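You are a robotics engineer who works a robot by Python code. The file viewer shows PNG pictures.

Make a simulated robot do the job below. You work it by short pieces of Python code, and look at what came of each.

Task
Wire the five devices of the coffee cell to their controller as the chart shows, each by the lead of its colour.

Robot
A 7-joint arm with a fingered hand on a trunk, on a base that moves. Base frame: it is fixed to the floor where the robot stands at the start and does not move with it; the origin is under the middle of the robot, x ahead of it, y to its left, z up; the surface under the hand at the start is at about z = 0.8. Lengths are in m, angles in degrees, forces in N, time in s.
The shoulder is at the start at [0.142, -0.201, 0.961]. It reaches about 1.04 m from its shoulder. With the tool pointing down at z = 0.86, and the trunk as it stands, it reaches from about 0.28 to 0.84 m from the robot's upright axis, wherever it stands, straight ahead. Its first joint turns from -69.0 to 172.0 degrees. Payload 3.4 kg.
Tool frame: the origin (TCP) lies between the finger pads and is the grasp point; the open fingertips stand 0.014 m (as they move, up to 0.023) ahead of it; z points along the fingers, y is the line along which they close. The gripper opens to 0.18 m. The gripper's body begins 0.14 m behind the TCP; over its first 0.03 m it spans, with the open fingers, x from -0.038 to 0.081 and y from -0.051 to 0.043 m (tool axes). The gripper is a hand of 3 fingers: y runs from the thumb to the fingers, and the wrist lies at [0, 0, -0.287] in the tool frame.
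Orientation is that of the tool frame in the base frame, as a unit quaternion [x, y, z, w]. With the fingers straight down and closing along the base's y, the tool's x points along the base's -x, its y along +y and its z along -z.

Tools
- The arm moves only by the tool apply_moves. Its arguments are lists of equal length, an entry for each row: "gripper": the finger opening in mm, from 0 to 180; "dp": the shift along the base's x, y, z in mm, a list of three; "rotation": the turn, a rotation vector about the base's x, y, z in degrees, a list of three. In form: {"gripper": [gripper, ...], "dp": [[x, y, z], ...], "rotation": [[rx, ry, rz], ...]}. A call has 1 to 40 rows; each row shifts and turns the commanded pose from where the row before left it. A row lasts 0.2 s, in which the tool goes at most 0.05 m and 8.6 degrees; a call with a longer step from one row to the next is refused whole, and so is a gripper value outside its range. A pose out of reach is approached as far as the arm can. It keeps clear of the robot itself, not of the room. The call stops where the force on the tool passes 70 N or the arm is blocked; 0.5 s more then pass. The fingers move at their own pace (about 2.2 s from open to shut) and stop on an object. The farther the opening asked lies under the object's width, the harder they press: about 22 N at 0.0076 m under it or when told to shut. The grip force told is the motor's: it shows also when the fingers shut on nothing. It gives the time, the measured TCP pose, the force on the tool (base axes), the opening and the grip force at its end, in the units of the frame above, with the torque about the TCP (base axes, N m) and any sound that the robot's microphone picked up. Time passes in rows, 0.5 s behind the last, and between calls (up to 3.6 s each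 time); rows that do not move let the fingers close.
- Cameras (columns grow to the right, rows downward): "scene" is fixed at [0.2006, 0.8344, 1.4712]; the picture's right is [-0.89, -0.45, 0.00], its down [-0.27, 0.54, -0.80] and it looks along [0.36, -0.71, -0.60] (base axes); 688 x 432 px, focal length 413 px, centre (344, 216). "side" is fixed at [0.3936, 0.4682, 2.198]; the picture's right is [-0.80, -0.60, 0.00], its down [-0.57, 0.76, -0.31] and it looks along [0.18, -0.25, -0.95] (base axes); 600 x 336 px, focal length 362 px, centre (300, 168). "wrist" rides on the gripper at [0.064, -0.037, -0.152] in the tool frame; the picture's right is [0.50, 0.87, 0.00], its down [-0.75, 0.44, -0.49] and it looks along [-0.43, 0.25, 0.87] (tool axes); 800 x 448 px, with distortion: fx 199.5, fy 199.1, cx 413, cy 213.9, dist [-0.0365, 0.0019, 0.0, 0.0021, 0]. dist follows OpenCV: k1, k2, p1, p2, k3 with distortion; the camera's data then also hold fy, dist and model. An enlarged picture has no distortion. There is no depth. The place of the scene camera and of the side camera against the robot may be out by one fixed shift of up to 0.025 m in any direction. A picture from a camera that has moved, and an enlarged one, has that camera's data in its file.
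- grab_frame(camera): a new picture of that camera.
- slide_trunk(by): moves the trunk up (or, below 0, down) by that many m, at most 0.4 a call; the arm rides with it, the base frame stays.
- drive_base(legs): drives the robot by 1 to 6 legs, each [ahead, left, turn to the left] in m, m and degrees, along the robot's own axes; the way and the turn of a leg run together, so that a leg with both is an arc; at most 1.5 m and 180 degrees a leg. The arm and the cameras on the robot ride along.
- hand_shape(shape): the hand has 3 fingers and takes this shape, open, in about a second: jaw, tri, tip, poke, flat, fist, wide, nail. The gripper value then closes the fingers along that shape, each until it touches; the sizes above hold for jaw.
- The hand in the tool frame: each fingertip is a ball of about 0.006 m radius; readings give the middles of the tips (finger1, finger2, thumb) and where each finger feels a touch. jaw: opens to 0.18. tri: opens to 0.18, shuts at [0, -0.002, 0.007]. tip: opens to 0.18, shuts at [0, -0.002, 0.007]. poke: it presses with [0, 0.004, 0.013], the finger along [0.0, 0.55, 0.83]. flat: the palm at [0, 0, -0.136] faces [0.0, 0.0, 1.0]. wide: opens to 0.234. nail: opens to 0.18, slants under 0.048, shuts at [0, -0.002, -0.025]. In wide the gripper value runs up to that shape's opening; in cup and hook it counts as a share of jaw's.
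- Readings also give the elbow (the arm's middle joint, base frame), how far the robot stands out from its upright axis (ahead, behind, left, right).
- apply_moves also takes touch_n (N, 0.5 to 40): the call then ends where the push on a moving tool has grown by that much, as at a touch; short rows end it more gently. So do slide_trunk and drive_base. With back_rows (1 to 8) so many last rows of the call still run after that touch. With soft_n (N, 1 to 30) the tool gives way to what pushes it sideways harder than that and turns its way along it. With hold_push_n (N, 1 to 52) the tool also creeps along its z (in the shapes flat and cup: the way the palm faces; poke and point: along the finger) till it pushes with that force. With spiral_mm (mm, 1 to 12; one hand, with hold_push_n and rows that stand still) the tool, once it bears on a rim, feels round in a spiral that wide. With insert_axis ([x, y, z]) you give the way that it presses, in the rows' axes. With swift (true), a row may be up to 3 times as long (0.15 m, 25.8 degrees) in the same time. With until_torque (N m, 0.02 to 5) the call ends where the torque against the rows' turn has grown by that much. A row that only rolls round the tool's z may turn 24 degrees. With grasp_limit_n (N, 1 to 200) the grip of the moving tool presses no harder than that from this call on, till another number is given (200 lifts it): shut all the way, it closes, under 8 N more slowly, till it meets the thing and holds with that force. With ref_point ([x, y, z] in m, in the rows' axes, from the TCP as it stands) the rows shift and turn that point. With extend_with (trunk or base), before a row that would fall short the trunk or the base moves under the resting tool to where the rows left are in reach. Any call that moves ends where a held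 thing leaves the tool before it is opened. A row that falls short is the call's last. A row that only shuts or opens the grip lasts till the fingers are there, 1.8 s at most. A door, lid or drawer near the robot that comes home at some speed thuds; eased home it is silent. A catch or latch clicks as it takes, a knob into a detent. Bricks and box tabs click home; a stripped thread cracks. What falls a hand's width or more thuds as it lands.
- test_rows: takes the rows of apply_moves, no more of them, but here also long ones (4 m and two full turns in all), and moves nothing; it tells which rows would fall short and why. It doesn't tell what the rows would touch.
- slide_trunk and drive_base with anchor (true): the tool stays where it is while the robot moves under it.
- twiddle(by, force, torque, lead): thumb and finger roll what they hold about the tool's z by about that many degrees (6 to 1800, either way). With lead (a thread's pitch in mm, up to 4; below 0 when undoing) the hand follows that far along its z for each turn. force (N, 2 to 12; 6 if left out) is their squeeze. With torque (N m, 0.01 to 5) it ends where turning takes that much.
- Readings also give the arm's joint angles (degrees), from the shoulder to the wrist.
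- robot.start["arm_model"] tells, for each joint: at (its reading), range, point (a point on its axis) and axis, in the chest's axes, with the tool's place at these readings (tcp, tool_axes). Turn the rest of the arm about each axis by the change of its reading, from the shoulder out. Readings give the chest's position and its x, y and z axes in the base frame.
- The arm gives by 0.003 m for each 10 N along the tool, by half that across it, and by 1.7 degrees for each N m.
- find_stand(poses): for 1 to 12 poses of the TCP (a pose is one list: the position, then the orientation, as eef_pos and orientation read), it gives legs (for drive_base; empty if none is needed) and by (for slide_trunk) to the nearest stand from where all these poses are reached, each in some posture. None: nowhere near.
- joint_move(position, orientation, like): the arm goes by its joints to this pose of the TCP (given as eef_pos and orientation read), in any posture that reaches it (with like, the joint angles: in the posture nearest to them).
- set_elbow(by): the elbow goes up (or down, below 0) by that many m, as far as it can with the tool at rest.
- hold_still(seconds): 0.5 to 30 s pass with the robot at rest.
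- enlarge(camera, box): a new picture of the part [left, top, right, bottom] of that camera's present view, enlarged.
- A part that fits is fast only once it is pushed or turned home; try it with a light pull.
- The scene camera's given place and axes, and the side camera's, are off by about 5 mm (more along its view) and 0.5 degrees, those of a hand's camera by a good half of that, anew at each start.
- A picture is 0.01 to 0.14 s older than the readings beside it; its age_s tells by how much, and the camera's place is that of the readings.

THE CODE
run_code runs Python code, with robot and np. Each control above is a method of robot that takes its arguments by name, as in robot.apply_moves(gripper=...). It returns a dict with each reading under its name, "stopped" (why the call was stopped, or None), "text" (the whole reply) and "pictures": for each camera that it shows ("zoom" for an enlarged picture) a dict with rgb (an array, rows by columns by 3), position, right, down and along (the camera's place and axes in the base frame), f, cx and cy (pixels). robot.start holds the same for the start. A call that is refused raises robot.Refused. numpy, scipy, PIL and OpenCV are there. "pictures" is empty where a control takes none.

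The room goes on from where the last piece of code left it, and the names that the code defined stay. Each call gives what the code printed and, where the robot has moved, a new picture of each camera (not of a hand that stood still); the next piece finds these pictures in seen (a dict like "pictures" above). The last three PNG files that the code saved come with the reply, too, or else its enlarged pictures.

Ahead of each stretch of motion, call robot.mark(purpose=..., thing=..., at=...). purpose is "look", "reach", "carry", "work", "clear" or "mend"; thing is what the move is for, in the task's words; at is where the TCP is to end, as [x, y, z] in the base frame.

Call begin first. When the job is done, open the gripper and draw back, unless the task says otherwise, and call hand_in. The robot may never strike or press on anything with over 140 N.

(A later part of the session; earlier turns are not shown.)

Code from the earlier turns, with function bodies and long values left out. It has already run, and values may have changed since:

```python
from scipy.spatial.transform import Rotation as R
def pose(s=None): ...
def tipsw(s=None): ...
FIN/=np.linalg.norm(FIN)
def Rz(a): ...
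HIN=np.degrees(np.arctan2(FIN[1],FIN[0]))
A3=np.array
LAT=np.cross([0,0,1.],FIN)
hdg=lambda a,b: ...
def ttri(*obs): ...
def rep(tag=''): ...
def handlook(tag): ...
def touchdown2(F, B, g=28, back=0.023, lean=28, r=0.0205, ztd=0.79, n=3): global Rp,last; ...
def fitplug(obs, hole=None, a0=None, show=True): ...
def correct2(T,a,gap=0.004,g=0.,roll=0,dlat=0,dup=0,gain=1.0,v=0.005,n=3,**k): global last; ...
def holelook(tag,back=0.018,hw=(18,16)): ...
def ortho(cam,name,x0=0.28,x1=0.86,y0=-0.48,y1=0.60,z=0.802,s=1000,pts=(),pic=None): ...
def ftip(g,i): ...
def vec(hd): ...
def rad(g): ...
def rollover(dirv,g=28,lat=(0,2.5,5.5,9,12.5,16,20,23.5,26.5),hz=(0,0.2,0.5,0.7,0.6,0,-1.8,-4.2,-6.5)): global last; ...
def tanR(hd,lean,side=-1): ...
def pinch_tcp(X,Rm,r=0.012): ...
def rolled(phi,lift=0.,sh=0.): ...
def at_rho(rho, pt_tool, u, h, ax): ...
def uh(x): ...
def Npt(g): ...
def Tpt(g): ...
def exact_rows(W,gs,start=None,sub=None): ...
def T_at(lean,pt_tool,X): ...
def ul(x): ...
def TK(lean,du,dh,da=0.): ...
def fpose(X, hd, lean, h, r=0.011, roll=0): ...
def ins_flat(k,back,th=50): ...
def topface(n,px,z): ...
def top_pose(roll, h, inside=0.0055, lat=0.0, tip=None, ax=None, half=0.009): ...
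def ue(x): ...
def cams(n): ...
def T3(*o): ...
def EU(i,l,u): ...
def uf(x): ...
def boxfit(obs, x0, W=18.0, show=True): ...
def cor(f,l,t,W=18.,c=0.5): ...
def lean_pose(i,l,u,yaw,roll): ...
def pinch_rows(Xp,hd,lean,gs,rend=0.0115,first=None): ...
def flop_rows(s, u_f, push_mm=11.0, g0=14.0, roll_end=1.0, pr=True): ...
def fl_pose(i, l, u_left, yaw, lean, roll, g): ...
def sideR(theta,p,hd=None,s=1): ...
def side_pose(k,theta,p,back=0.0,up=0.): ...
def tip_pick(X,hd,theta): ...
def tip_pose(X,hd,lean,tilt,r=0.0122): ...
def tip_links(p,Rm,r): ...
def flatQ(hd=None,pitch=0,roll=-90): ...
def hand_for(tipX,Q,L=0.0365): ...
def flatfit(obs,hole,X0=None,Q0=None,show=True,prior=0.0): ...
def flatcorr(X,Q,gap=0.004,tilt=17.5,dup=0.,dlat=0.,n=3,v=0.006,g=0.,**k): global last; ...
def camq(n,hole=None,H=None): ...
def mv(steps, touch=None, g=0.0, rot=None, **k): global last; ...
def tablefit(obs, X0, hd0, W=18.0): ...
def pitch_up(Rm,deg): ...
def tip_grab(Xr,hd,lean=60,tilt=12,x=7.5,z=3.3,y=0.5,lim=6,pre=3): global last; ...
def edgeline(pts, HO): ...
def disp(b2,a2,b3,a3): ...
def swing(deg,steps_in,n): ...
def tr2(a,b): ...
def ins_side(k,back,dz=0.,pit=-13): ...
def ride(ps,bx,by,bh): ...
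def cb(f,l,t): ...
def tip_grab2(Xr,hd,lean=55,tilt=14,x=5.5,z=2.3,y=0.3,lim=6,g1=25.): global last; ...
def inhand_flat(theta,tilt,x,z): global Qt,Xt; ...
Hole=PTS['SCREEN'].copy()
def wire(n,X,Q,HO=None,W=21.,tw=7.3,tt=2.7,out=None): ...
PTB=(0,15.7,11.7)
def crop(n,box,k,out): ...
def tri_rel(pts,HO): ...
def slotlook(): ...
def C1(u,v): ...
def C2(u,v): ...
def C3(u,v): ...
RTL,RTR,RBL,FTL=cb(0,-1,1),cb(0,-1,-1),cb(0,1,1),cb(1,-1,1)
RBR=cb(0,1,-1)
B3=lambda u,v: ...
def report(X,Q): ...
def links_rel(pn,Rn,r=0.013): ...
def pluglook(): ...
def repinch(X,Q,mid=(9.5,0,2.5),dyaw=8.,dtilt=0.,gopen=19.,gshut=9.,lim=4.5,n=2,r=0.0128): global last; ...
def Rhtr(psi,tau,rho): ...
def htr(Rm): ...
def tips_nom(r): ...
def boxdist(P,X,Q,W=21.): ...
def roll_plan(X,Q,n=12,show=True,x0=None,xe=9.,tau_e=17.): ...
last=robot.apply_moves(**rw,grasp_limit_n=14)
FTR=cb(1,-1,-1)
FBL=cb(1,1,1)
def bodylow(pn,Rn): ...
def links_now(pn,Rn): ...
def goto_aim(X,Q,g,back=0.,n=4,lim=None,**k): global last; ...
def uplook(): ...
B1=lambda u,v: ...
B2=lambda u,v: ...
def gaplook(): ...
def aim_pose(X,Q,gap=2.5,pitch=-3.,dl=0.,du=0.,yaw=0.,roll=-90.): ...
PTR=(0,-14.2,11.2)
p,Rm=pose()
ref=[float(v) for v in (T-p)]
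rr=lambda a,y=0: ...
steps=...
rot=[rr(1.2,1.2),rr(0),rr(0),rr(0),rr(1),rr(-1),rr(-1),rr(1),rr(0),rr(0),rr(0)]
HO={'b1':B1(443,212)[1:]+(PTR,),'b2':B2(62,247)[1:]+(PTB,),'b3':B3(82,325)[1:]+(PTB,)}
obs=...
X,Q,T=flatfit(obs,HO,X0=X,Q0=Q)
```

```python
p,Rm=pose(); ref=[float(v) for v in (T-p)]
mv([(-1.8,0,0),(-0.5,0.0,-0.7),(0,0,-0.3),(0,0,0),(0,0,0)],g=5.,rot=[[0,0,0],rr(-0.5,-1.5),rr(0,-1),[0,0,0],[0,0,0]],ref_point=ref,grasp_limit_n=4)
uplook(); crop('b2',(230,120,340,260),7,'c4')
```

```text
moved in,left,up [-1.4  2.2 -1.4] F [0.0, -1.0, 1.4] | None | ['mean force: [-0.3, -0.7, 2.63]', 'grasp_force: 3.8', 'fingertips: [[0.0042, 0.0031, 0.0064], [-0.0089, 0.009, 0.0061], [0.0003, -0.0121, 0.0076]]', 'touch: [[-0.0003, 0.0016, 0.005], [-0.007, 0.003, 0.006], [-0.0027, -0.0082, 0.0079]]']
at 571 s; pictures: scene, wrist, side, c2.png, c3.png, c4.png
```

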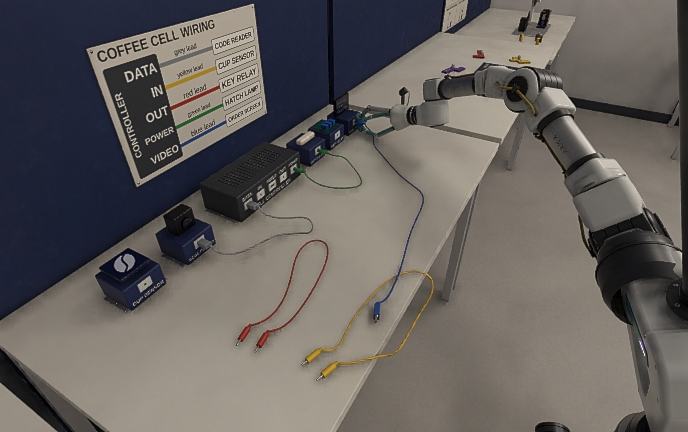

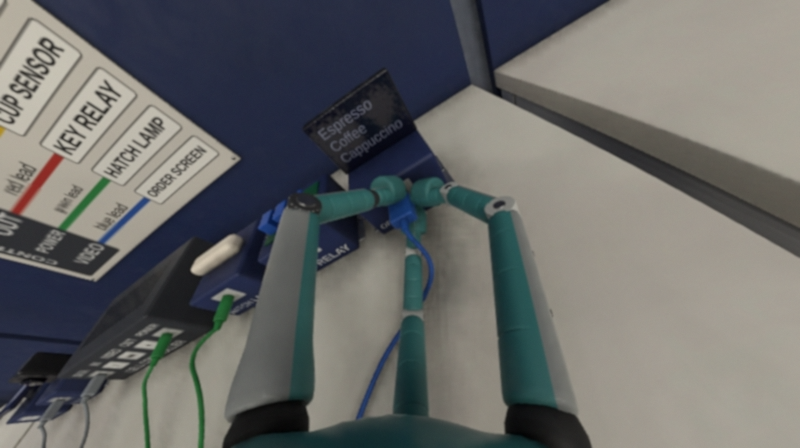

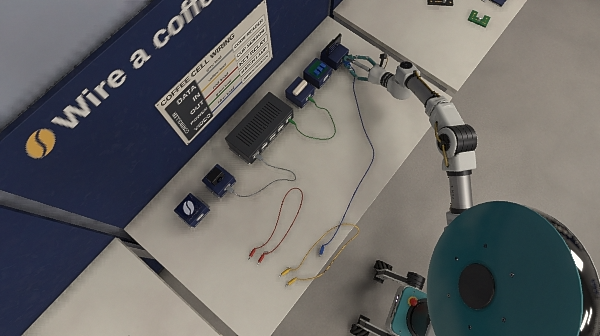

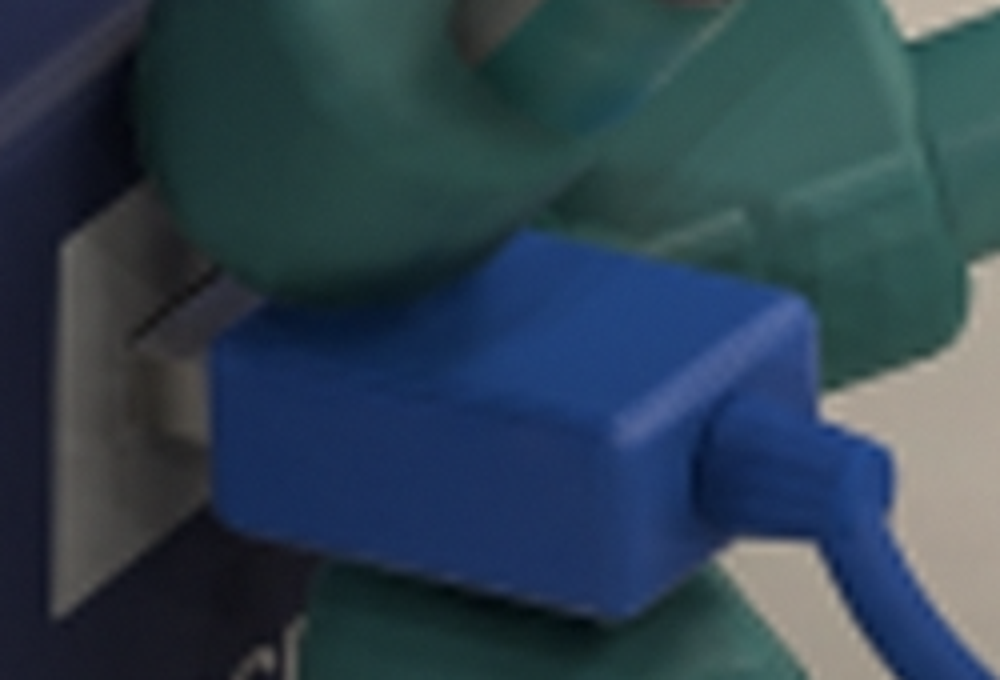

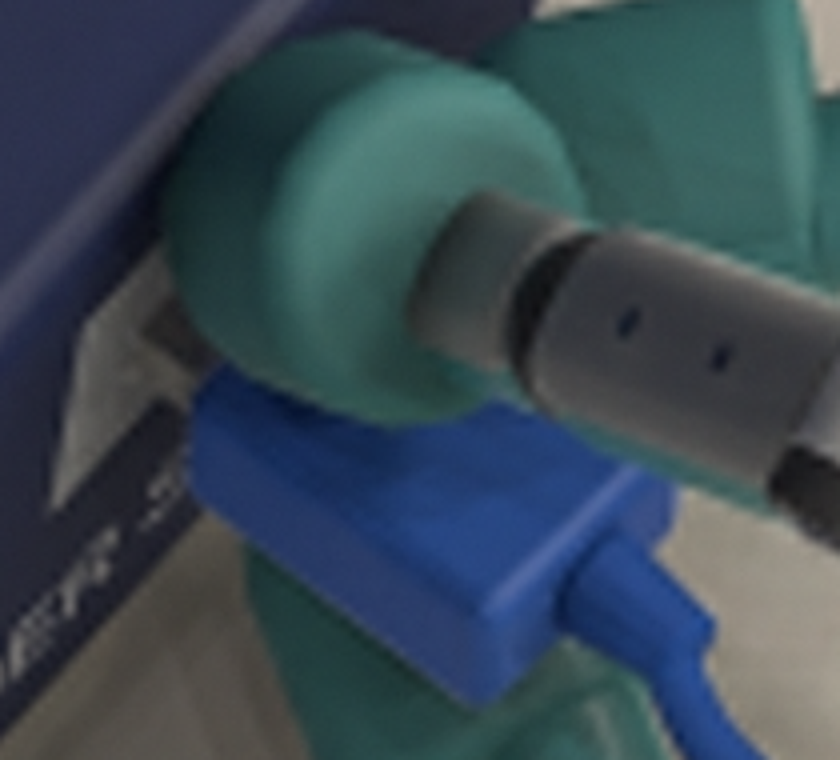

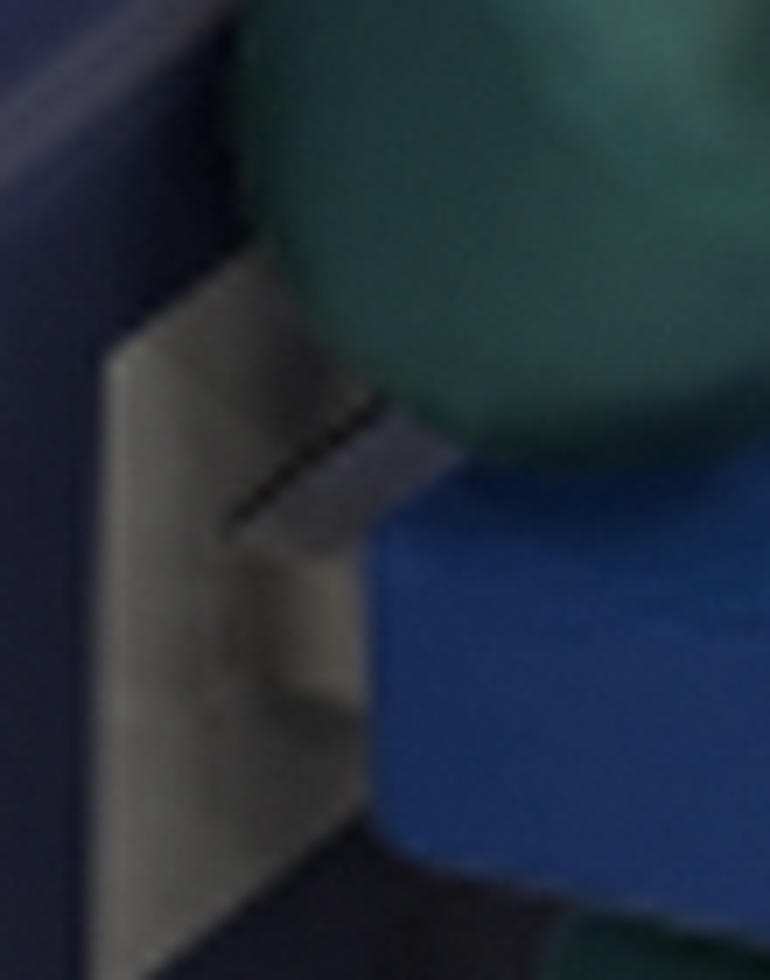

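```python
crop('b1',(190,40,430,380),3,'c1'); links_now(*pose()); print(last['text'])
```

```text
f1 [[-21.0, -11.0, 43.0], [-42.0, -39.0, 50.0], [-91.0, -57.0, 68.0]]
   f2 [[-23.0, 0.0, 32.0], [-49.0, 17.0, 14.0], [-101.0, 31.0, 15.0]]
   th [[-16.0, -0.0, 52.0], [-25.0, 17.0, 83.0], [-65.0, 31.0, 115.0]]
clock: 571.3
eef_pos: [0.7555, -0.3945, 0.8441]
orientation: [0.684, -0.447, 0.522, -0.243]
ft_force: [0.0, -1.0, 1.4]
mean force: [-0.3, -0.7, 2.63]
moment: [-0.01, -0.08, -0.03]
opening: 0.0105
grasp_force: 3.8
shape: tip
fingertips: [[0.0042, 0.0031, 0.0064], [-0.0089, 0.009, 0.0061], [0.0003, -0.0121, 0.0076]]
touch: [[-0.0003, 0.0016, 0.005], [-0.007, 0.003, 0.006], [-0.0027, -0.0082, 0.0079]]
joint angles: [-18.7, 130.5, -22.9, 53.3, -101.7, -24.0, 44.5]
elbow: [0.221, -0.1737, 1.1226]
joints allow a turn about the tool's z of: [120.0, -250.0]
trunk travel left (down, up): [-0.077, 0.465]
robot x, y, heading: [-0.1984, 0.2496, 11.7]
stands out: [0.821, 0.28, 0.269, 0.865]
chest position: [-0.0728, 0.2717, 0.9705]
chest axes: [[0.8914, 0.1882, -0.4122], [-0.2037, 0.979, 0.0064], [0.4048, 0.0782, 0.9111]]
at 571 s; pictures: c1.png
```

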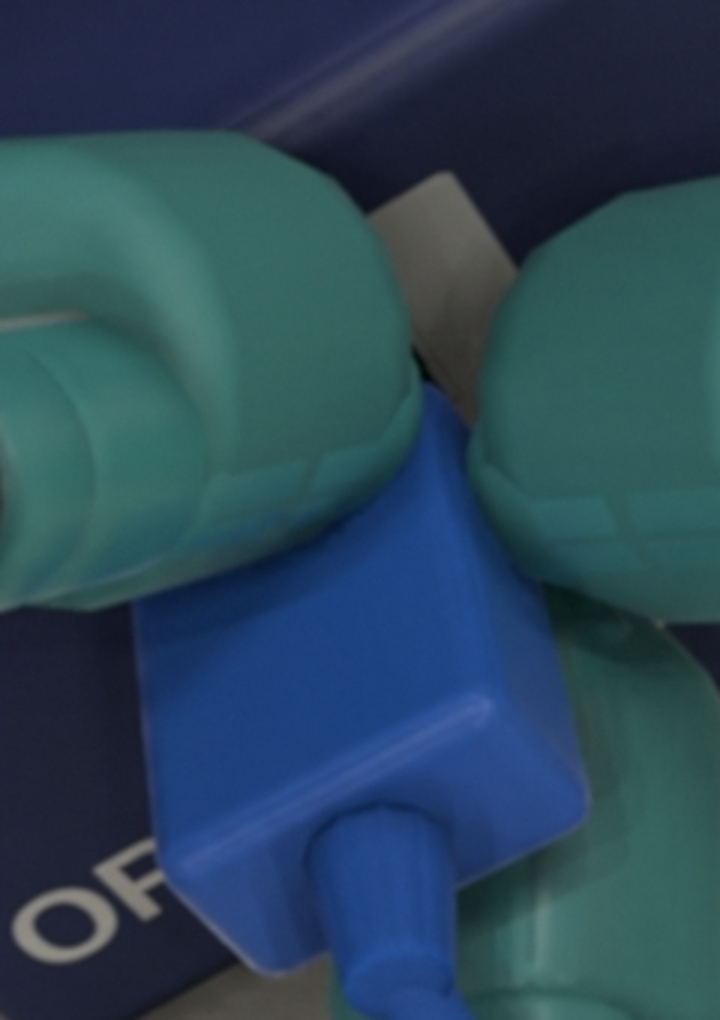

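```python
HO={'b1':B1(447,167)[1:]+(PTR,),'b2':B2(62,247)[1:]+(PTB,),'b3':B3(82,325)[1:]+(PTB,)}
obs=[B1(484,705)+(RTR,),B1(584,818)+(RBR,),B1(168,872)+(RTL,),B1(268,972)+(RBL,),
     B2(620,435)+(RTL,),B2(805,300)+(RTR,),B2(618,617)+(RBL,),B2(218,343)+(FTL,),B2(222,520)+(FBL,),
     B3(488,608)+(RTL,),B3(478,702)+(RBL,),B3(200,402)+(FTL,),B3(192,490)+(FBL,)]
X,Q,T=flatfit(obs,HO,X0=X,Q0=Q); report(X,Q); print(htr(pose()[1]))
X2,Q2,T2=flatfit([o for o in obs if o[0]!='b1'],HO,X0=X,Q0=Q)
```

```text
tip in,left,up [0.5 1.2 0.7] yaw -5.5 pitch -3.3 roll -90.4 rms 0.47 | moved in hand [-0.5  4.9 -3.6] [-1.1 -5.7 -7.1]
res [0.8 1.1 0.9 1.4 0.7 1.3 0.6 0.7 0.5 1.2 0.4 0.3 0. ]
[ 17.7  -0.7 -14.7]
[14.1 10.6 -6.5]
[ 22.  -10.9  -3.4]
corner [0.7 8.2 0.7]
corner [-0.7 -5.7  0.8]
tilt 10.3 tool z [ 0.93 -0.13 -0.34]
[ -8.2022  19.6578 -31.8722]
tip in,left,up [1.2 1.3 0.5] yaw -4.2 pitch -3.9 roll -90.4 rms 0.29 | moved in hand [ 0.6 -0.8  0.1] [0.  0.5 1.3]
res [0.3 0.5 1.  0.7 0.4 0.4 0.3 0.3 0.3]
at 571 s; pictures: none, as the robot has not moved
```

```python
mv([(0.3,-0.5,0.5),(0.6,-0.4,0.3),(0.8,0,0),(0.8,0,0),(0.8,0,0),(0.8,0,-0.1),(0.8,0,-0.1),(0,0,0),(0,0,0)],4.5,g=5.,grasp_limit_n=6)
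uplook(); crop('b1',(190,40,430,380),3,'c1')
```

```text
moved in,left,up [ 2.4 -1.9  1.2] F [-3.2, -0.5, 1.7] | stopped in row 8: the force on the tool changed by as much as was asked; the commanded pose now lies on the row's line, as far along as the tool got | ['grasp_force: 6.3', 'fingertips: [[0.0042, 0.0031, 0.0064], [-0.0083, 0.0079, 0.0075], [0.0001, -0.0107, 0.0065]]', 'touch: [[0.0004, 0.0003, 0.0051], [-0.0061, 0.0036, 0.0062], [-0.0025, -0.0082, 0.0075]]']
at 573 s; pictures: scene, wrist, side, c2.png, c3.png, c1.png
```

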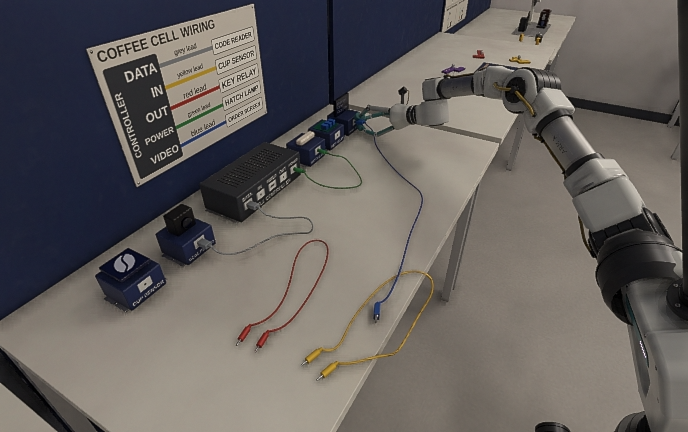

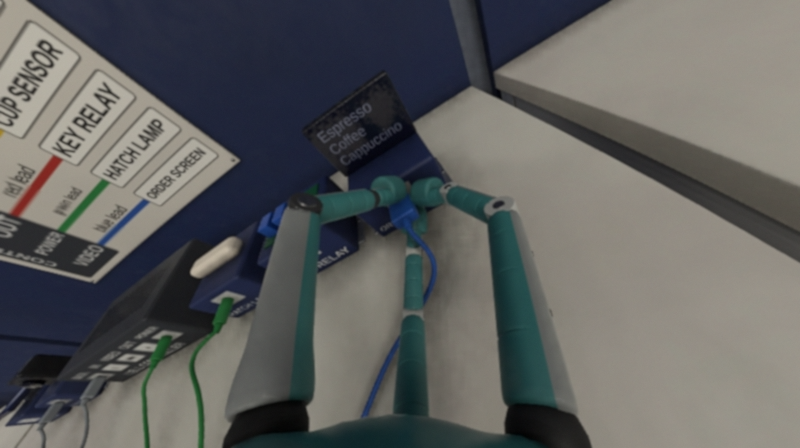

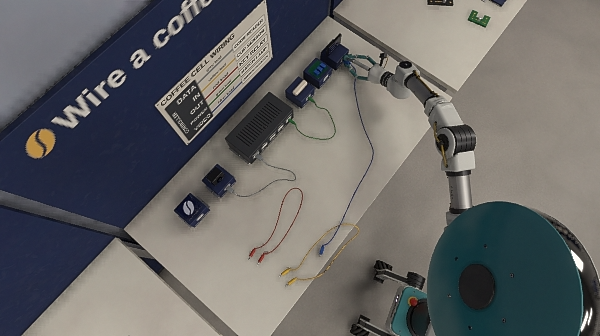

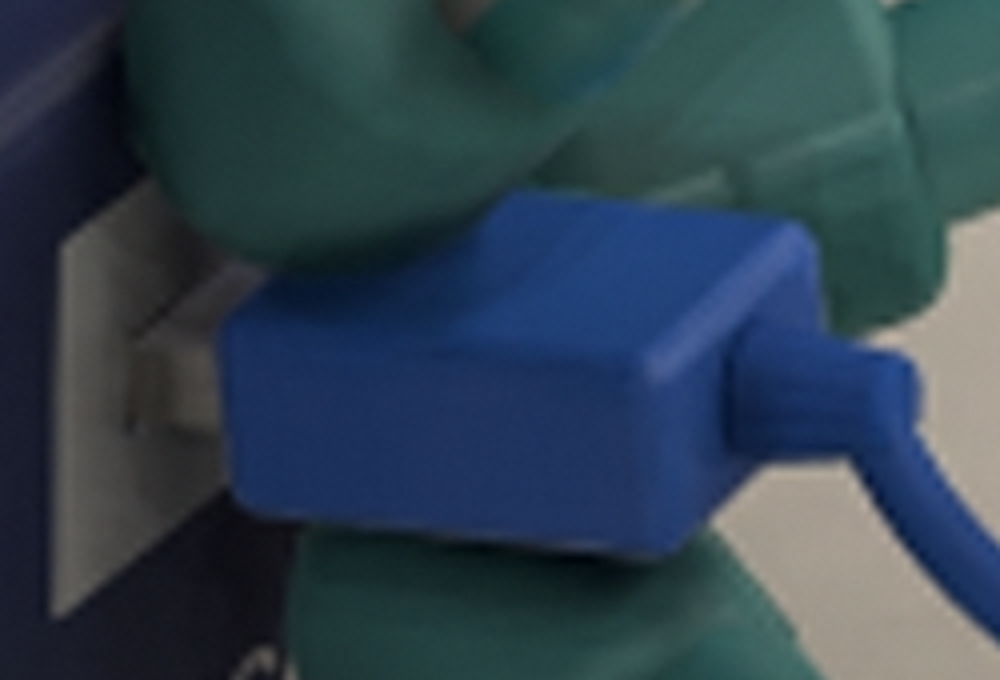

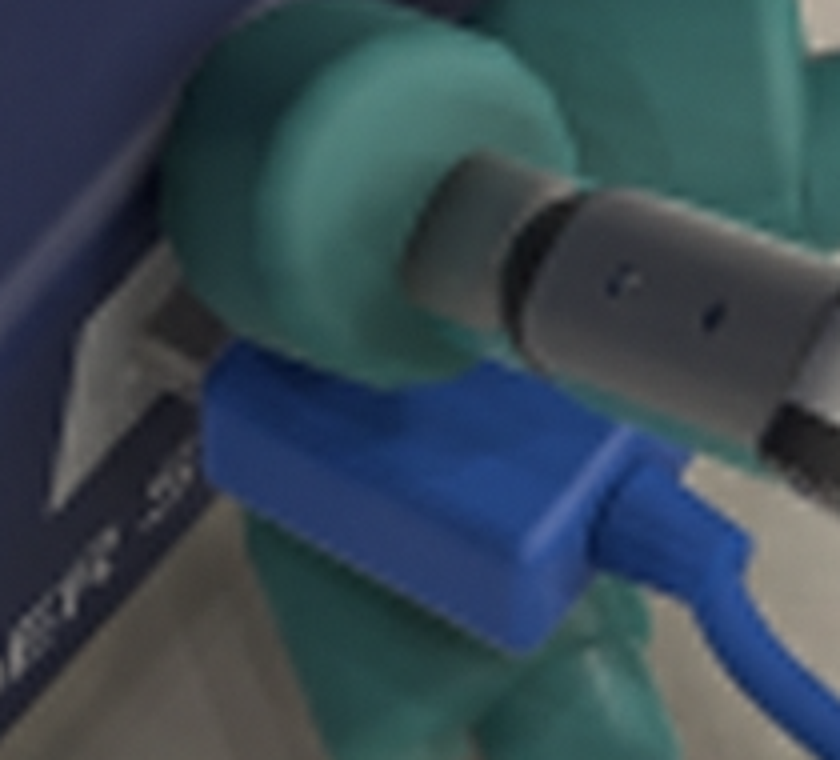

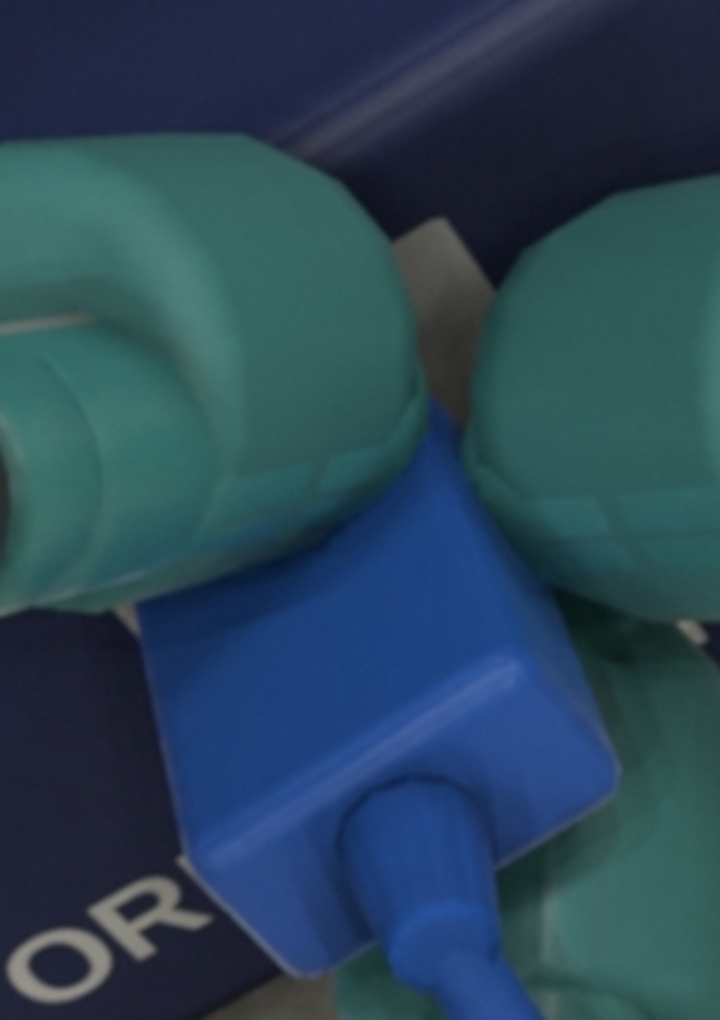

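```python
steps=[(0.6,0,-0.2),(3.5,-0.3,-0.5),(3.5,-0.3,-0.5),(3.0,-0.2,-0.4),(0.5,0,0),(-1.5,0,0),(-1.5,0,0)]
mv(steps,g=[0.,0.,0.,0.,0.,9.,9.],grasp_limit_n=22)
print(last['text'])
uplook(); crop('b1',(190,40,430,380),3,'c1')
```

```text
moved in,left,up [ 3.9 -2.1 -0.4] F [-10.2, -2.7, 6.5] | None | ['grasp_force: 5.9', 'fingertips: [[0.0028, 0.0042, 0.0045], [-0.0081, 0.0103, 0.0058], [-0.0003, -0.0075, 0.0051]]', 'touch: [[-0.0005, 0.002, 0.0044], [-0.0059, 0.0072, 0.0058], [-0.0003, -0.0075, 0.0081]]']
clock: 575.5
eef_pos: [0.7616, -0.3988, 0.8449]
orientation: [0.683, -0.447, 0.524, -0.243]
ft_force: [-10.2, -2.7, 6.5]
moment: [0.05, -0.12, 0.01]
opening: 0.0103
grasp_force: 5.9
shape: tip
fingertips: [[0.0028, 0.0042, 0.0045], [-0.0081, 0.0103, 0.0058], [-0.0003, -0.0075, 0.0051]]
touch: [[-0.0005, 0.002, 0.0044], [-0.0059, 0.0072, 0.0058], [-0.0003, -0.0075, 0.0081]]
joint angles: [-21.7, 131.2, -22.4, 50.3, -102.4, -24.7, 47.7]
elbow: [0.2313, -0.1698, 1.1101]
joints allow a turn about the tool's z of: [120.0, -250.0]
trunk travel left (down, up): [-0.077, 0.465]
robot x, y, heading: [-0.1984, 0.2495, 11.7]
stands out: [0.824, 0.28, 0.269, 0.87]
chest position: [-0.0737, 0.2706, 0.971]
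chest axes: [[0.8923, 0.1881, -0.4104], [-0.2038, 0.979, 0.0056], [0.4029, 0.0787, 0.9119]]
at 576 s; pictures: scene, wrist, side, c2.png, c3.png, c1.png
```

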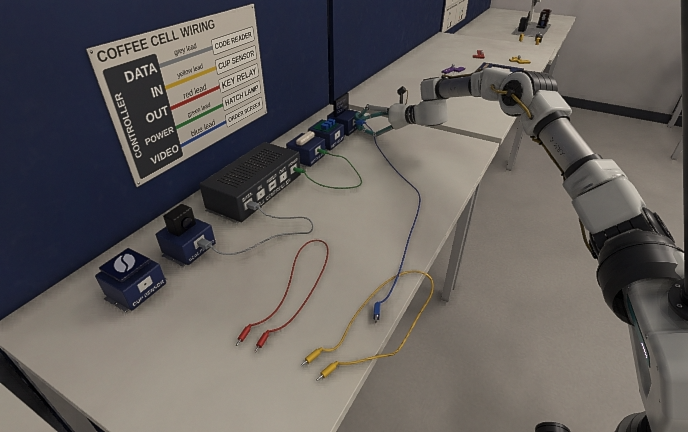

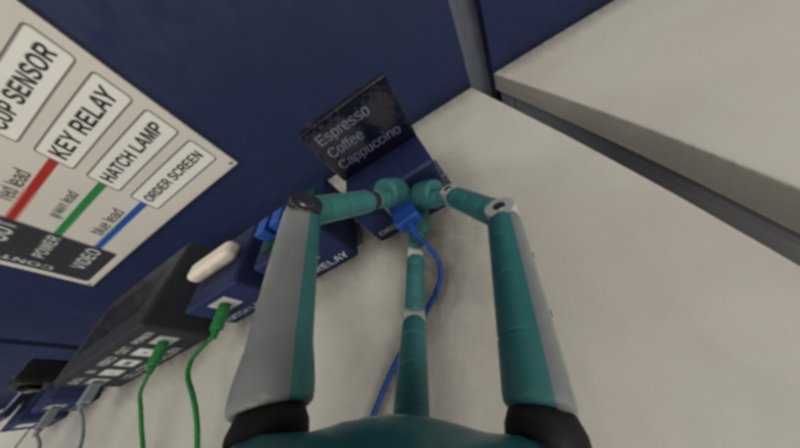

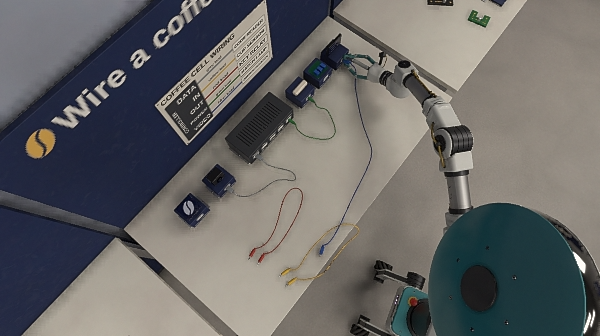

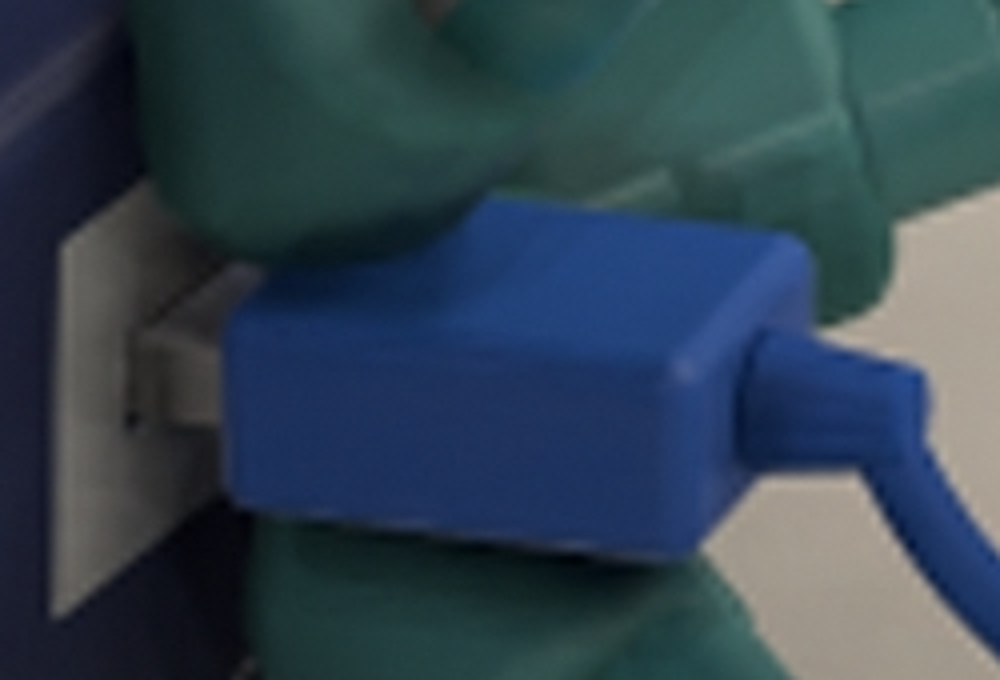

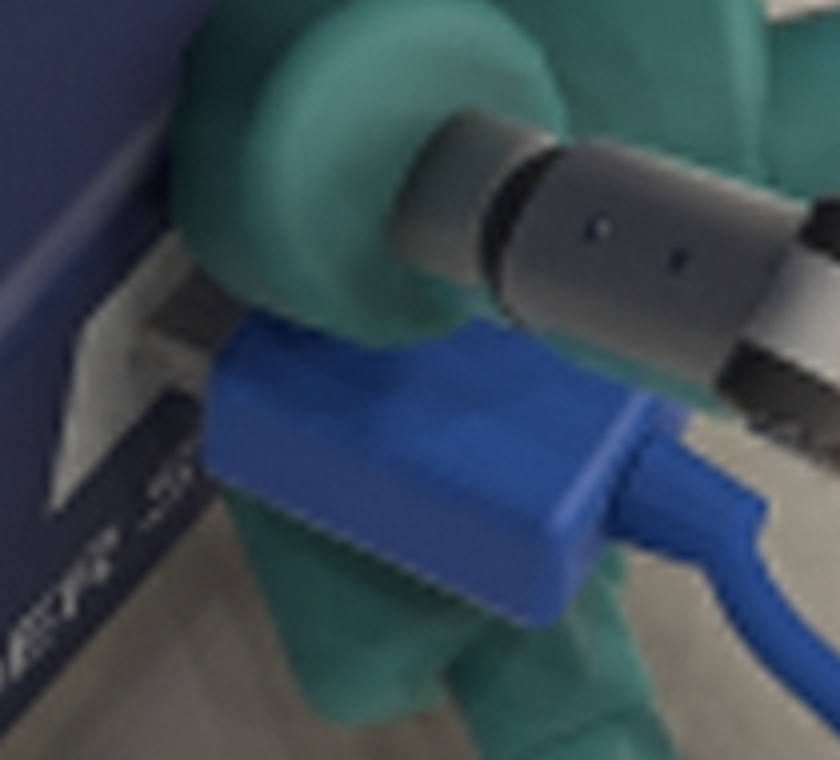

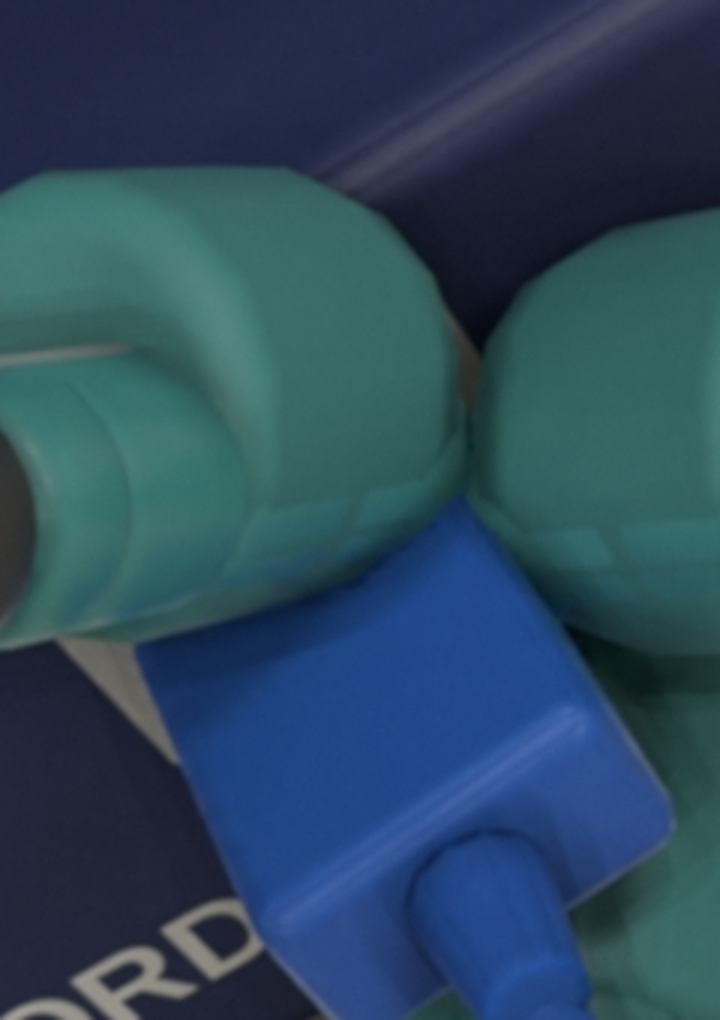

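```python
S={ # scene pin, RTL,RTR,RBL,FTL ; side pin, RTL,RTR,RBL,FTL
's1':((-35,270),(512,442),(697,300),(510,622),None,(68,315),(462,590),(657,408),(455,676),(177,372)),
's2':((85,270),(680,416),(838,282),(678,600),None,(68,315),(512,562),(682,372),(503,650),(195,368)),
's3':((62,127),(716,325),(808,185),None,None,(82,325),(582,550),(698,355),(562,622),None),
's4':((62,207),(742,382),(810,240),(728,560),(277,318),(82,325),(612,528),(707,297),(585,603),(250,388)),
's5':((62,207),(697,385),(810,255),(682,566),(245,312),(82,325),(562,560),(697,352),(545,640),(225,380)),
's6':((62,207),(678,362),(800,230),(670,543),(230,302),(82,325),(547,545),(690,352),(535,636),(208,378)),
's7':((62,207),(712,360),(812,222),(704,540),(253,305),(82,325),(577,533),(704,332),(562,621),(232,381)),
's8':((62,207),(600,415),(787,300),(590,597),(197,310),(82,325),(475,608),(660,445),(462,703),(182,388)),
'u1':((62,247),(688,408),(826,296),(682,596),(250,335),(82,325),(548,577),(703,392),(535,672),(225,392)),
'u2':((62,247),(697,368),(824,250),(697,552),(255,327),(82,325),(572,535),(703,380),(560,633),(235,382)),
'u3':((62,247),(660,342),(808,207),(678,523),(235,322),(82,325),(542,530),None,(542,630),(220,378)),
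'u4':((62,247),(620,435),(805,300),(618,617),(218,343),(82,325),(488,608),None,(478,702),(200,402)),
'u5':((62,247),(652,375),(805,235),(668,552),(228,330),(82,325),(527,555),None,(527,650),(212,380)),
'u6':((62,247),(683,370),(802,245),(690,555),(232,322),(82,325),(557,528),None,(548,622),(217,378))}
HO={'b2':B2(62,247)[1:]+(PTB,),'b3':B3(82,325)[1:]+(PTB,)}
def ssfit(s,show=True,name=''):
    o=[]
    for j,m in enumerate((RTL,RTR,RBL,FTL)):
        if s[1+j]: o.append(B2(s[1+j][0]-s[0][0]+62,s[1+j][1]-s[0][1]+247)+(m,))
        if s[6+j]: o.append(B3(s[6+j][0]-s[5][0]+82,s[6+j][1]-s[5][1]+325)+(m,))
    Xs,Qs,Ts=flatfit(o,HO,X0=X,Q0=Q,show=False); e=R.from_matrix(Qs).as_euler('ZYX',degrees=True)
    f=lambda P:(A3([(P-Hole)@FIN,(P-Hole)@LAT,(P-Hole)[2]])*1000).round(1)
    if show: print(name,'tip',f(Ts),'yaw %.1f pitch %.1f roll %.1f'%(e[0]-HIN,-e[1],e[2]),'L',f(Xs+Qs@A3([.0365,0,.007])),'R',f(Xs+Qs@A3([.0365,0,-.007])))
    return Xs,Qs,Ts
for k,s in S.items(): r_=ssfit(s,name=k)
X,Q,T=r_; report(X,Q); links_now(*pose())
```

```text
s1 tip [2.  1.1 2.4] yaw -4.7 pitch -2.3 roll -92.3 L [2.6 8.  2.1] R [ 1.5 -5.9  2.7]
s2 tip [1.9 1.2 2.1] yaw 1.1 pitch -2.6 roll -89.8 L [1.8 8.2 2.2] R [ 2.  -5.8  2.1]
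s3 tip [ 2.9  1.8 -0.4] yaw 12.1 pitch 2.0 roll -86.3 L [1.5 8.6 0.1] R [ 4.4 -5.1 -0.8]
s4 tip [3.1 1.3 0. ] yaw 16.8 pitch 3.3 roll -89.3 L [1.1 8.  0.1] R [ 5.2 -5.4 -0. ]
s5 tip [3.2 1.  0.2] yaw 8.4 pitch 1.1 roll -88.0 L [2.2 7.9 0.4] R [ 4.2 -5.9 -0. ]
s6 tip [3.4 1.4 0.2] yaw 6.9 pitch -1.8 roll -87.6 L [2.6 8.3 0.5] R [ 4.2 -5.6 -0.1]
s7 tip [2.9 1.1 0.1] yaw 10.4 pitch -1.0 roll -88.0 L [1.7 8.  0.4] R [ 4.2 -5.7 -0.1]
s8 tip [2.8 1.4 0.3] yaw -3.8 pitch -0.6 roll -87.1 L [3.3 8.4 0.6] R [ 2.4 -5.6 -0.1]
u1 tip [1.2 2.2 1.2] yaw 4.3 pitch -1.1 roll -85.6 L [0.7 9.1 1.7] R [ 1.8 -4.8  0.6]
u2 tip [1.1 2.1 0.5] yaw 6.5 pitch -4.8 roll -82.9 L [0.4 9.  1.4] R [ 1.9 -4.8 -0.3]
u3 tip [1.9 1.  0.8] yaw 3.7 pitch -8.3 roll -89.7 L [1.5 8.  0.9] R [ 2.3 -6.   0.8]
u4 tip [1.4 1.5 1.4] yaw -3.7 pitch -2.3 roll -91.0 L [1.8 8.5 1.3] R [ 0.9 -5.5  1.5]
u5 tip [2.1 1.  1.1] yaw 2.1 pitch -5.8 roll -91.0 L [1.8 8.  1. ] R [ 2.4 -6.   1.2]
u6 tip [3.2 2.  1.1] yaw 9.2 pitch -2.7 roll -87.5 L [2.1 8.9 1.4] R [ 4.3 -4.9  0.8]
[ 15.3  -0.9 -13.6]
[15.1 10.1 -7.6]
[20.5 -8.5 -5.6]
corner [1.6 8.8 1.5]
corner [ 3.8 -5.   0.9]
tilt 9.9 tool z [ 0.93 -0.14 -0.33]
   f1 [[-14.0, -15.0, 43.0], [-36.0, -43.0, 51.0], [-85.0, -61.0, 68.0]]
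   f2 [[-17.0, -4.0, 32.0], [-43.0, 13.0, 14.0], [-95.0, 27.0, 15.0]]
   th [[-11.0, -7.0, 49.0], [-20.0, 10.0, 80.0], [-60.0, 26.0, 114.0]]
at 576 s; pictures: none, as the robot has not moved
```

```python
robot.mark(purpose="clear", thing="blue lead's plug (let go for a straight grip)", at=[float(v) for v in pose()[0]-FIN*0.005+LAT*0.002])
mv([(-3.5,0.5,1.2),(-3.0,1.5,0.5),(-1.5,1.0,0),(0,0,0)],g=19.,grasp_limit_n=6)
uplook(); crop('b1',(190,40,430,380),3,'c1')
```

```text
moved in,left,up [-3.3  5.4 -1. ] F [0.6, -0.7, -0.5] | None | ['grasp_force: 0.1', 'fingertips: [[0.0069, 0.0059, 0.0053], [-0.0104, 0.0125, 0.0074], [0.0, -0.0128, 0.005]]', 'touch: [[0.0023, 0.0039, 0.0057], -, -]']
at 577 s; pictures: scene, wrist, side, c2.png, c3.png, c1.png
```

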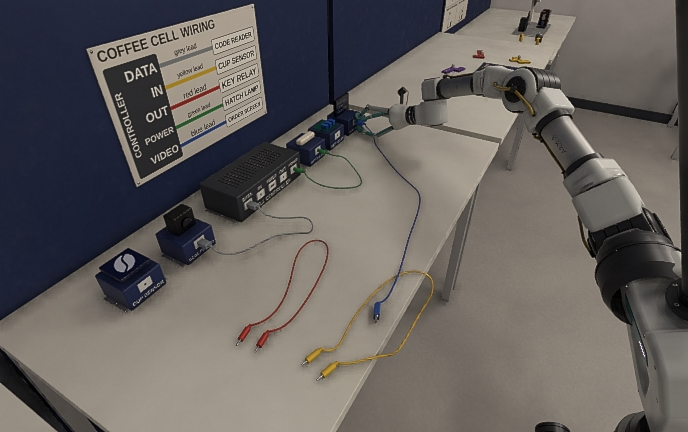

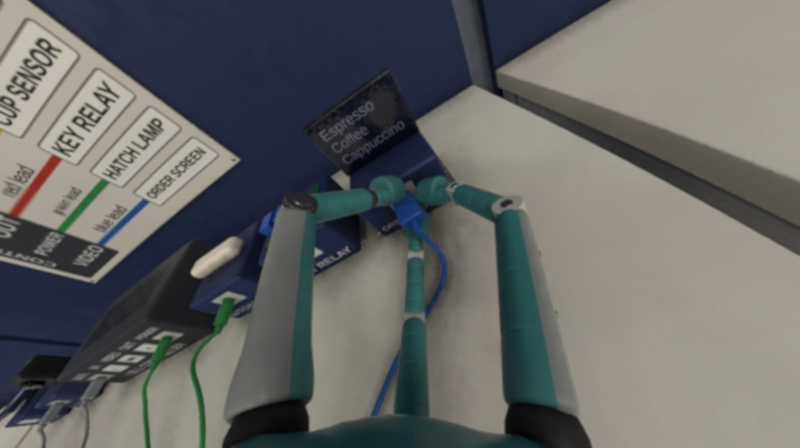

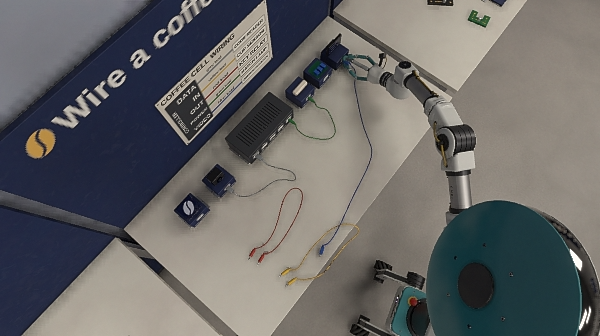

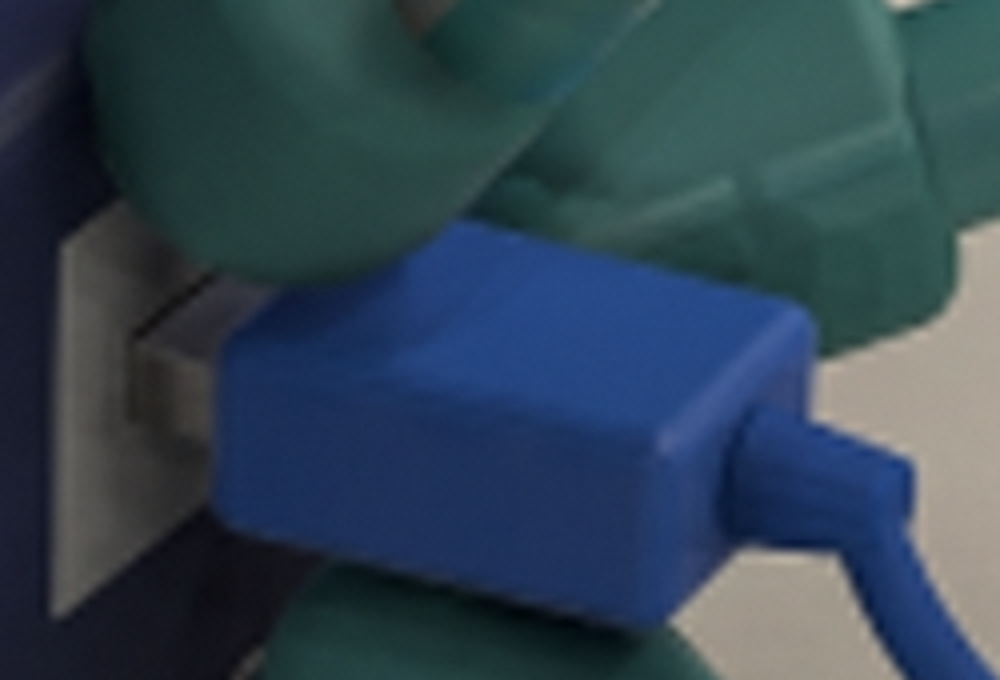

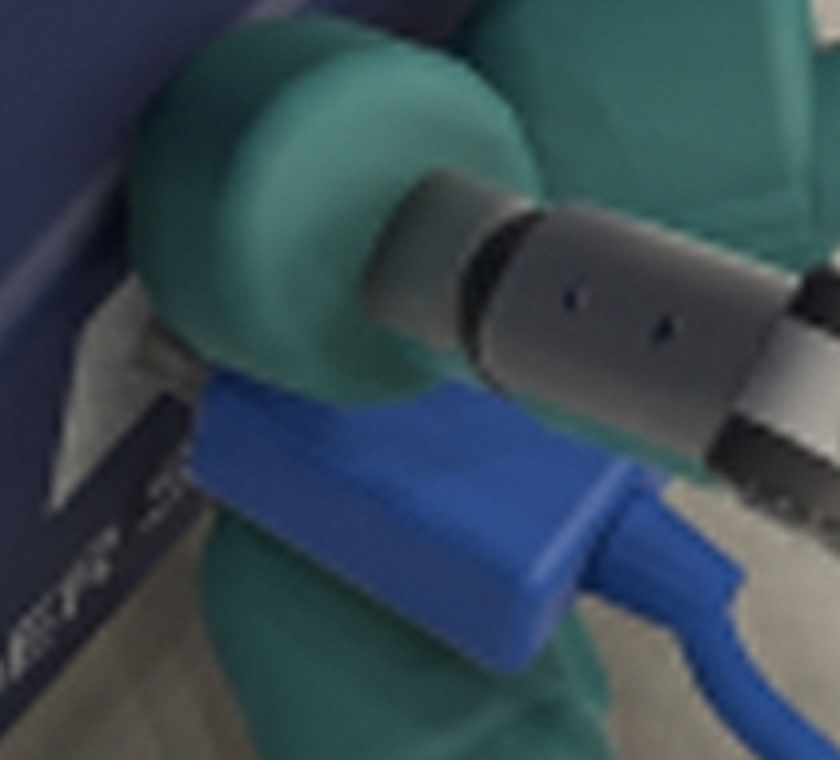

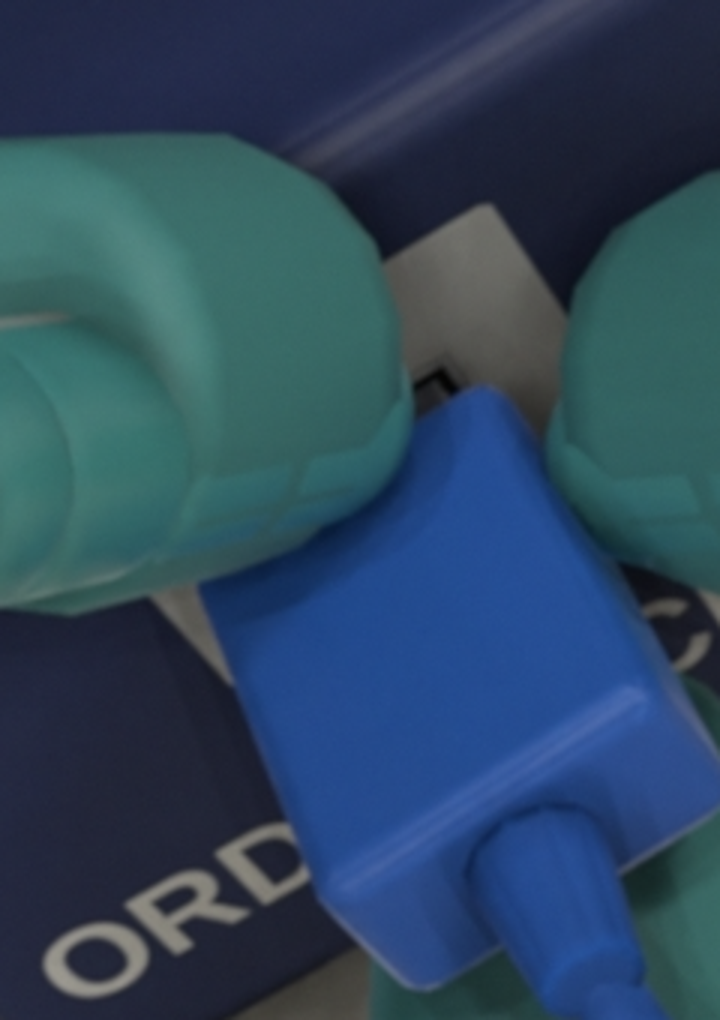

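```python
HO={'b1':B1(489,199)[1:]+(PTR,),'b2':B2(62,247)[1:]+(PTB,),'b3':B3(82,325)[1:]+(PTB,)}
obs=[B1(640,700)+(RTR,),B1(330,897)+(RTL,),B1(422,988)+(RBL,),B1(490,392)+(FTR,),
     B2(665,442)+(RTL,),B2(803,312)+(RTR,),B2(655,625)+(RBL,),B2(228,345)+(FTL,),B2(225,520)+(FBL,),
     B3(532,582)+(RTL,),B3(515,668)+(RBL,),B3(208,385)+(FTL,),B3(192,468)+(FBL,)]
X,Q,T=flatfit(obs,HO,X0=X,Q0=Q); report(X,Q); print(htr(pose()[1])); links_now(*pose())
X2,Q2,T2=flatfit([o for o in obs if o[0]!='b1'],HO,X0=X,Q0=Q)
print([round(boxdist(t,X,Q)-6,1) for t in tipsw()]); print(last['opening'])
```

```text
tip in,left,up [2.5 1.4 0.9] yaw 3.5 pitch 1.7 roll -89.6 rms 0.47 | moved in hand [-1.  3. -3.] [-1.8 -4.5 -5.7]
res [1.2 0.9 1.5 0.5 0.9 0.8 0.6 0.6 0.6 0.9 0.5 0.9 0.5]
[ 14.8  -1.7 -14. ]
[13.3 12.9 -2.5]
[ 21.6 -13.    1. ]
corner [1.6 8.3 0.9]
corner [ 2.5 -5.6  0.8]
tilt 10.2 tool z [ 0.93 -0.14 -0.34]
[ -8.3677  19.8546 -31.8033]
   f1 [[-18.0, -14.0, 42.0], [-40.0, -42.0, 50.0], [-88.0, -58.0, 68.0]]
   f2 [[-21.0, 3.0, 29.0], [-47.0, 20.0, 11.0], [-98.0, 34.0, 13.0]]
   th [[-13.0, 1.0, 52.0], [-21.0, 18.0, 83.0], [-61.0, 32.0, 115.0]]
tip in,left,up [3.2 1.  0.2] yaw 4.3 pitch 1.0 roll -88.9 rms 0.27 | moved in hand [ 0.7 -0.9 -0.2] [0.7 0.7 0.8]
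res [0.5 0.4 0.9 0.6 0.5 0.1 0.5 0.3 0.1]
[np.float64(-2.5), np.float64(1.8), np.float64(1.9)]
0.0173
at 577 s; pictures: none, as the robot has not moved
```

```python
X=(X+X2)/2; Q=R.from_matrix([Q,Q2]).mean().as_matrix()
def f2pose(X,Q,x,L,U,psi,tau,rho,g):
    Rn=Rhtr(psi,tau,rho); r=0.577*(g+7)/1000
    return X+Q@A3([x,-U,L])/1000-Rn@tips_nom(r)[1],Rn
def midpose(X,Q,x,L,U,psi,tau,g):
    Rn=Rhtr(psi,tau,0); r=0.577*(g+7)/1000
    return X+Q@A3([x,-U,L])/1000-Rn@A3([0,0.5*r,0.0068]),Rn
def showpath(W,G,X,Q):
    for (pn,Rn),g in zip(W,G):
        r=0.577*(g+7)/1000; T3=[pn+Rn@v for v in tips_nom(r)]; L=tip_links(pn,Rn,r)
        print('g',g,'clear',[float(round(boxdist(v,X,Q)-6,1)) for v in T3],'tips',[(Q.T@(v-X)*1000*[1,-1,1]).round(0).tolist() for v in T3],'knuckle z',((L[:,1:,2].min(1)-0.8)*1000).round(0),'body',bodylow(pn,Rn),'TCP',(Q.T@(pn-X)*1000*[1,-1,1]).round(1))
p,Rm=pose(); print((Q.T@(p-X)*1000*[1,-1,1]).round(1))
W=[f2pose(X,Q,11,3,-13.3,-7,21,-26,24),f2pose(X,Q,9,9,-13.3,-6,20.5,-19,28),f2pose(X,Q,7,14,-12.8,-4.5,19,-12,30),f2pose(X,Q,3,17.5,-10,-3,17,-5,30),
   midpose(X,Q,-3,0,-6,HIN+2,15,29),midpose(X,Q,-9,0,-3.5,HIN+2,13,27)]
G=[24,28,30,30,29,27]
showpath(W,G,X,Q); rw=exact_rows(W,G); print(len(rw['dp']),robot.test_rows(**rw)['text'][:200])
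```

```text
[11.6  5.  -3.9]
g 24 clear [8.6, 2.2, 4.5] tips [[12.0, -0.0, -25.0], [11.0, -13.0, 3.0], [22.0, 16.0, -0.0]] knuckle z [44. 10. 88.] body 40 TCP [ 8.9  3.2 -6.5]
g 28 clear [7.7, 2.2, 7.9] tips [[9.0, -2.0, -24.0], [9.0, -13.0, 9.0], [20.0, 19.0, 1.0]] knuckle z [39. 12. 92.] body 42 TCP [ 6.6  3.6 -3.8]
g 30 clear [5.6, 2.5, 9.5] tips [[6.0, -5.0, -22.0], [7.0, -13.0, 14.0], [17.0, 21.0, 2.0]] knuckle z [32. 14. 94.] body 40 TCP [ 3.9  3.2 -1.4]
g 30 clear [2.8, 2.5, 11.2] tips [[1.0, -6.0, -19.0], [3.0, -10.0, 17.0], [12.0, 22.0, 2.0]] knuckle z [26. 19. 96.] body 39 TCP [-1.   4.   0.5]
g 29 clear [2.3, 1.9, 13.0] tips [[-4.0, -6.0, -18.0], [-2.0, -6.0, 18.0], [5.0, 24.0, 0.0]] knuckle z [24. 24. 97.] body 39 TCP [-6.6  5.9  0.3]
g 27 clear [5.5, 4.6, 14.3] tips [[-10.0, -3.0, -17.0], [-8.0, -4.0, 17.0], [-2.0, 25.0, 0.0]] knuckle z [25. 25. 98.] body 36 TCP [-13.2   7.7   0.3]
6 every row is in reach
fingertips at the last pose, as now bent (base frame): [[0.736, -0.397, 0.839], [0.738, -0.379, 0.833], [0.74, -0.39, 0.856]]
at 577 s; pictures: scene, wrist, side
```

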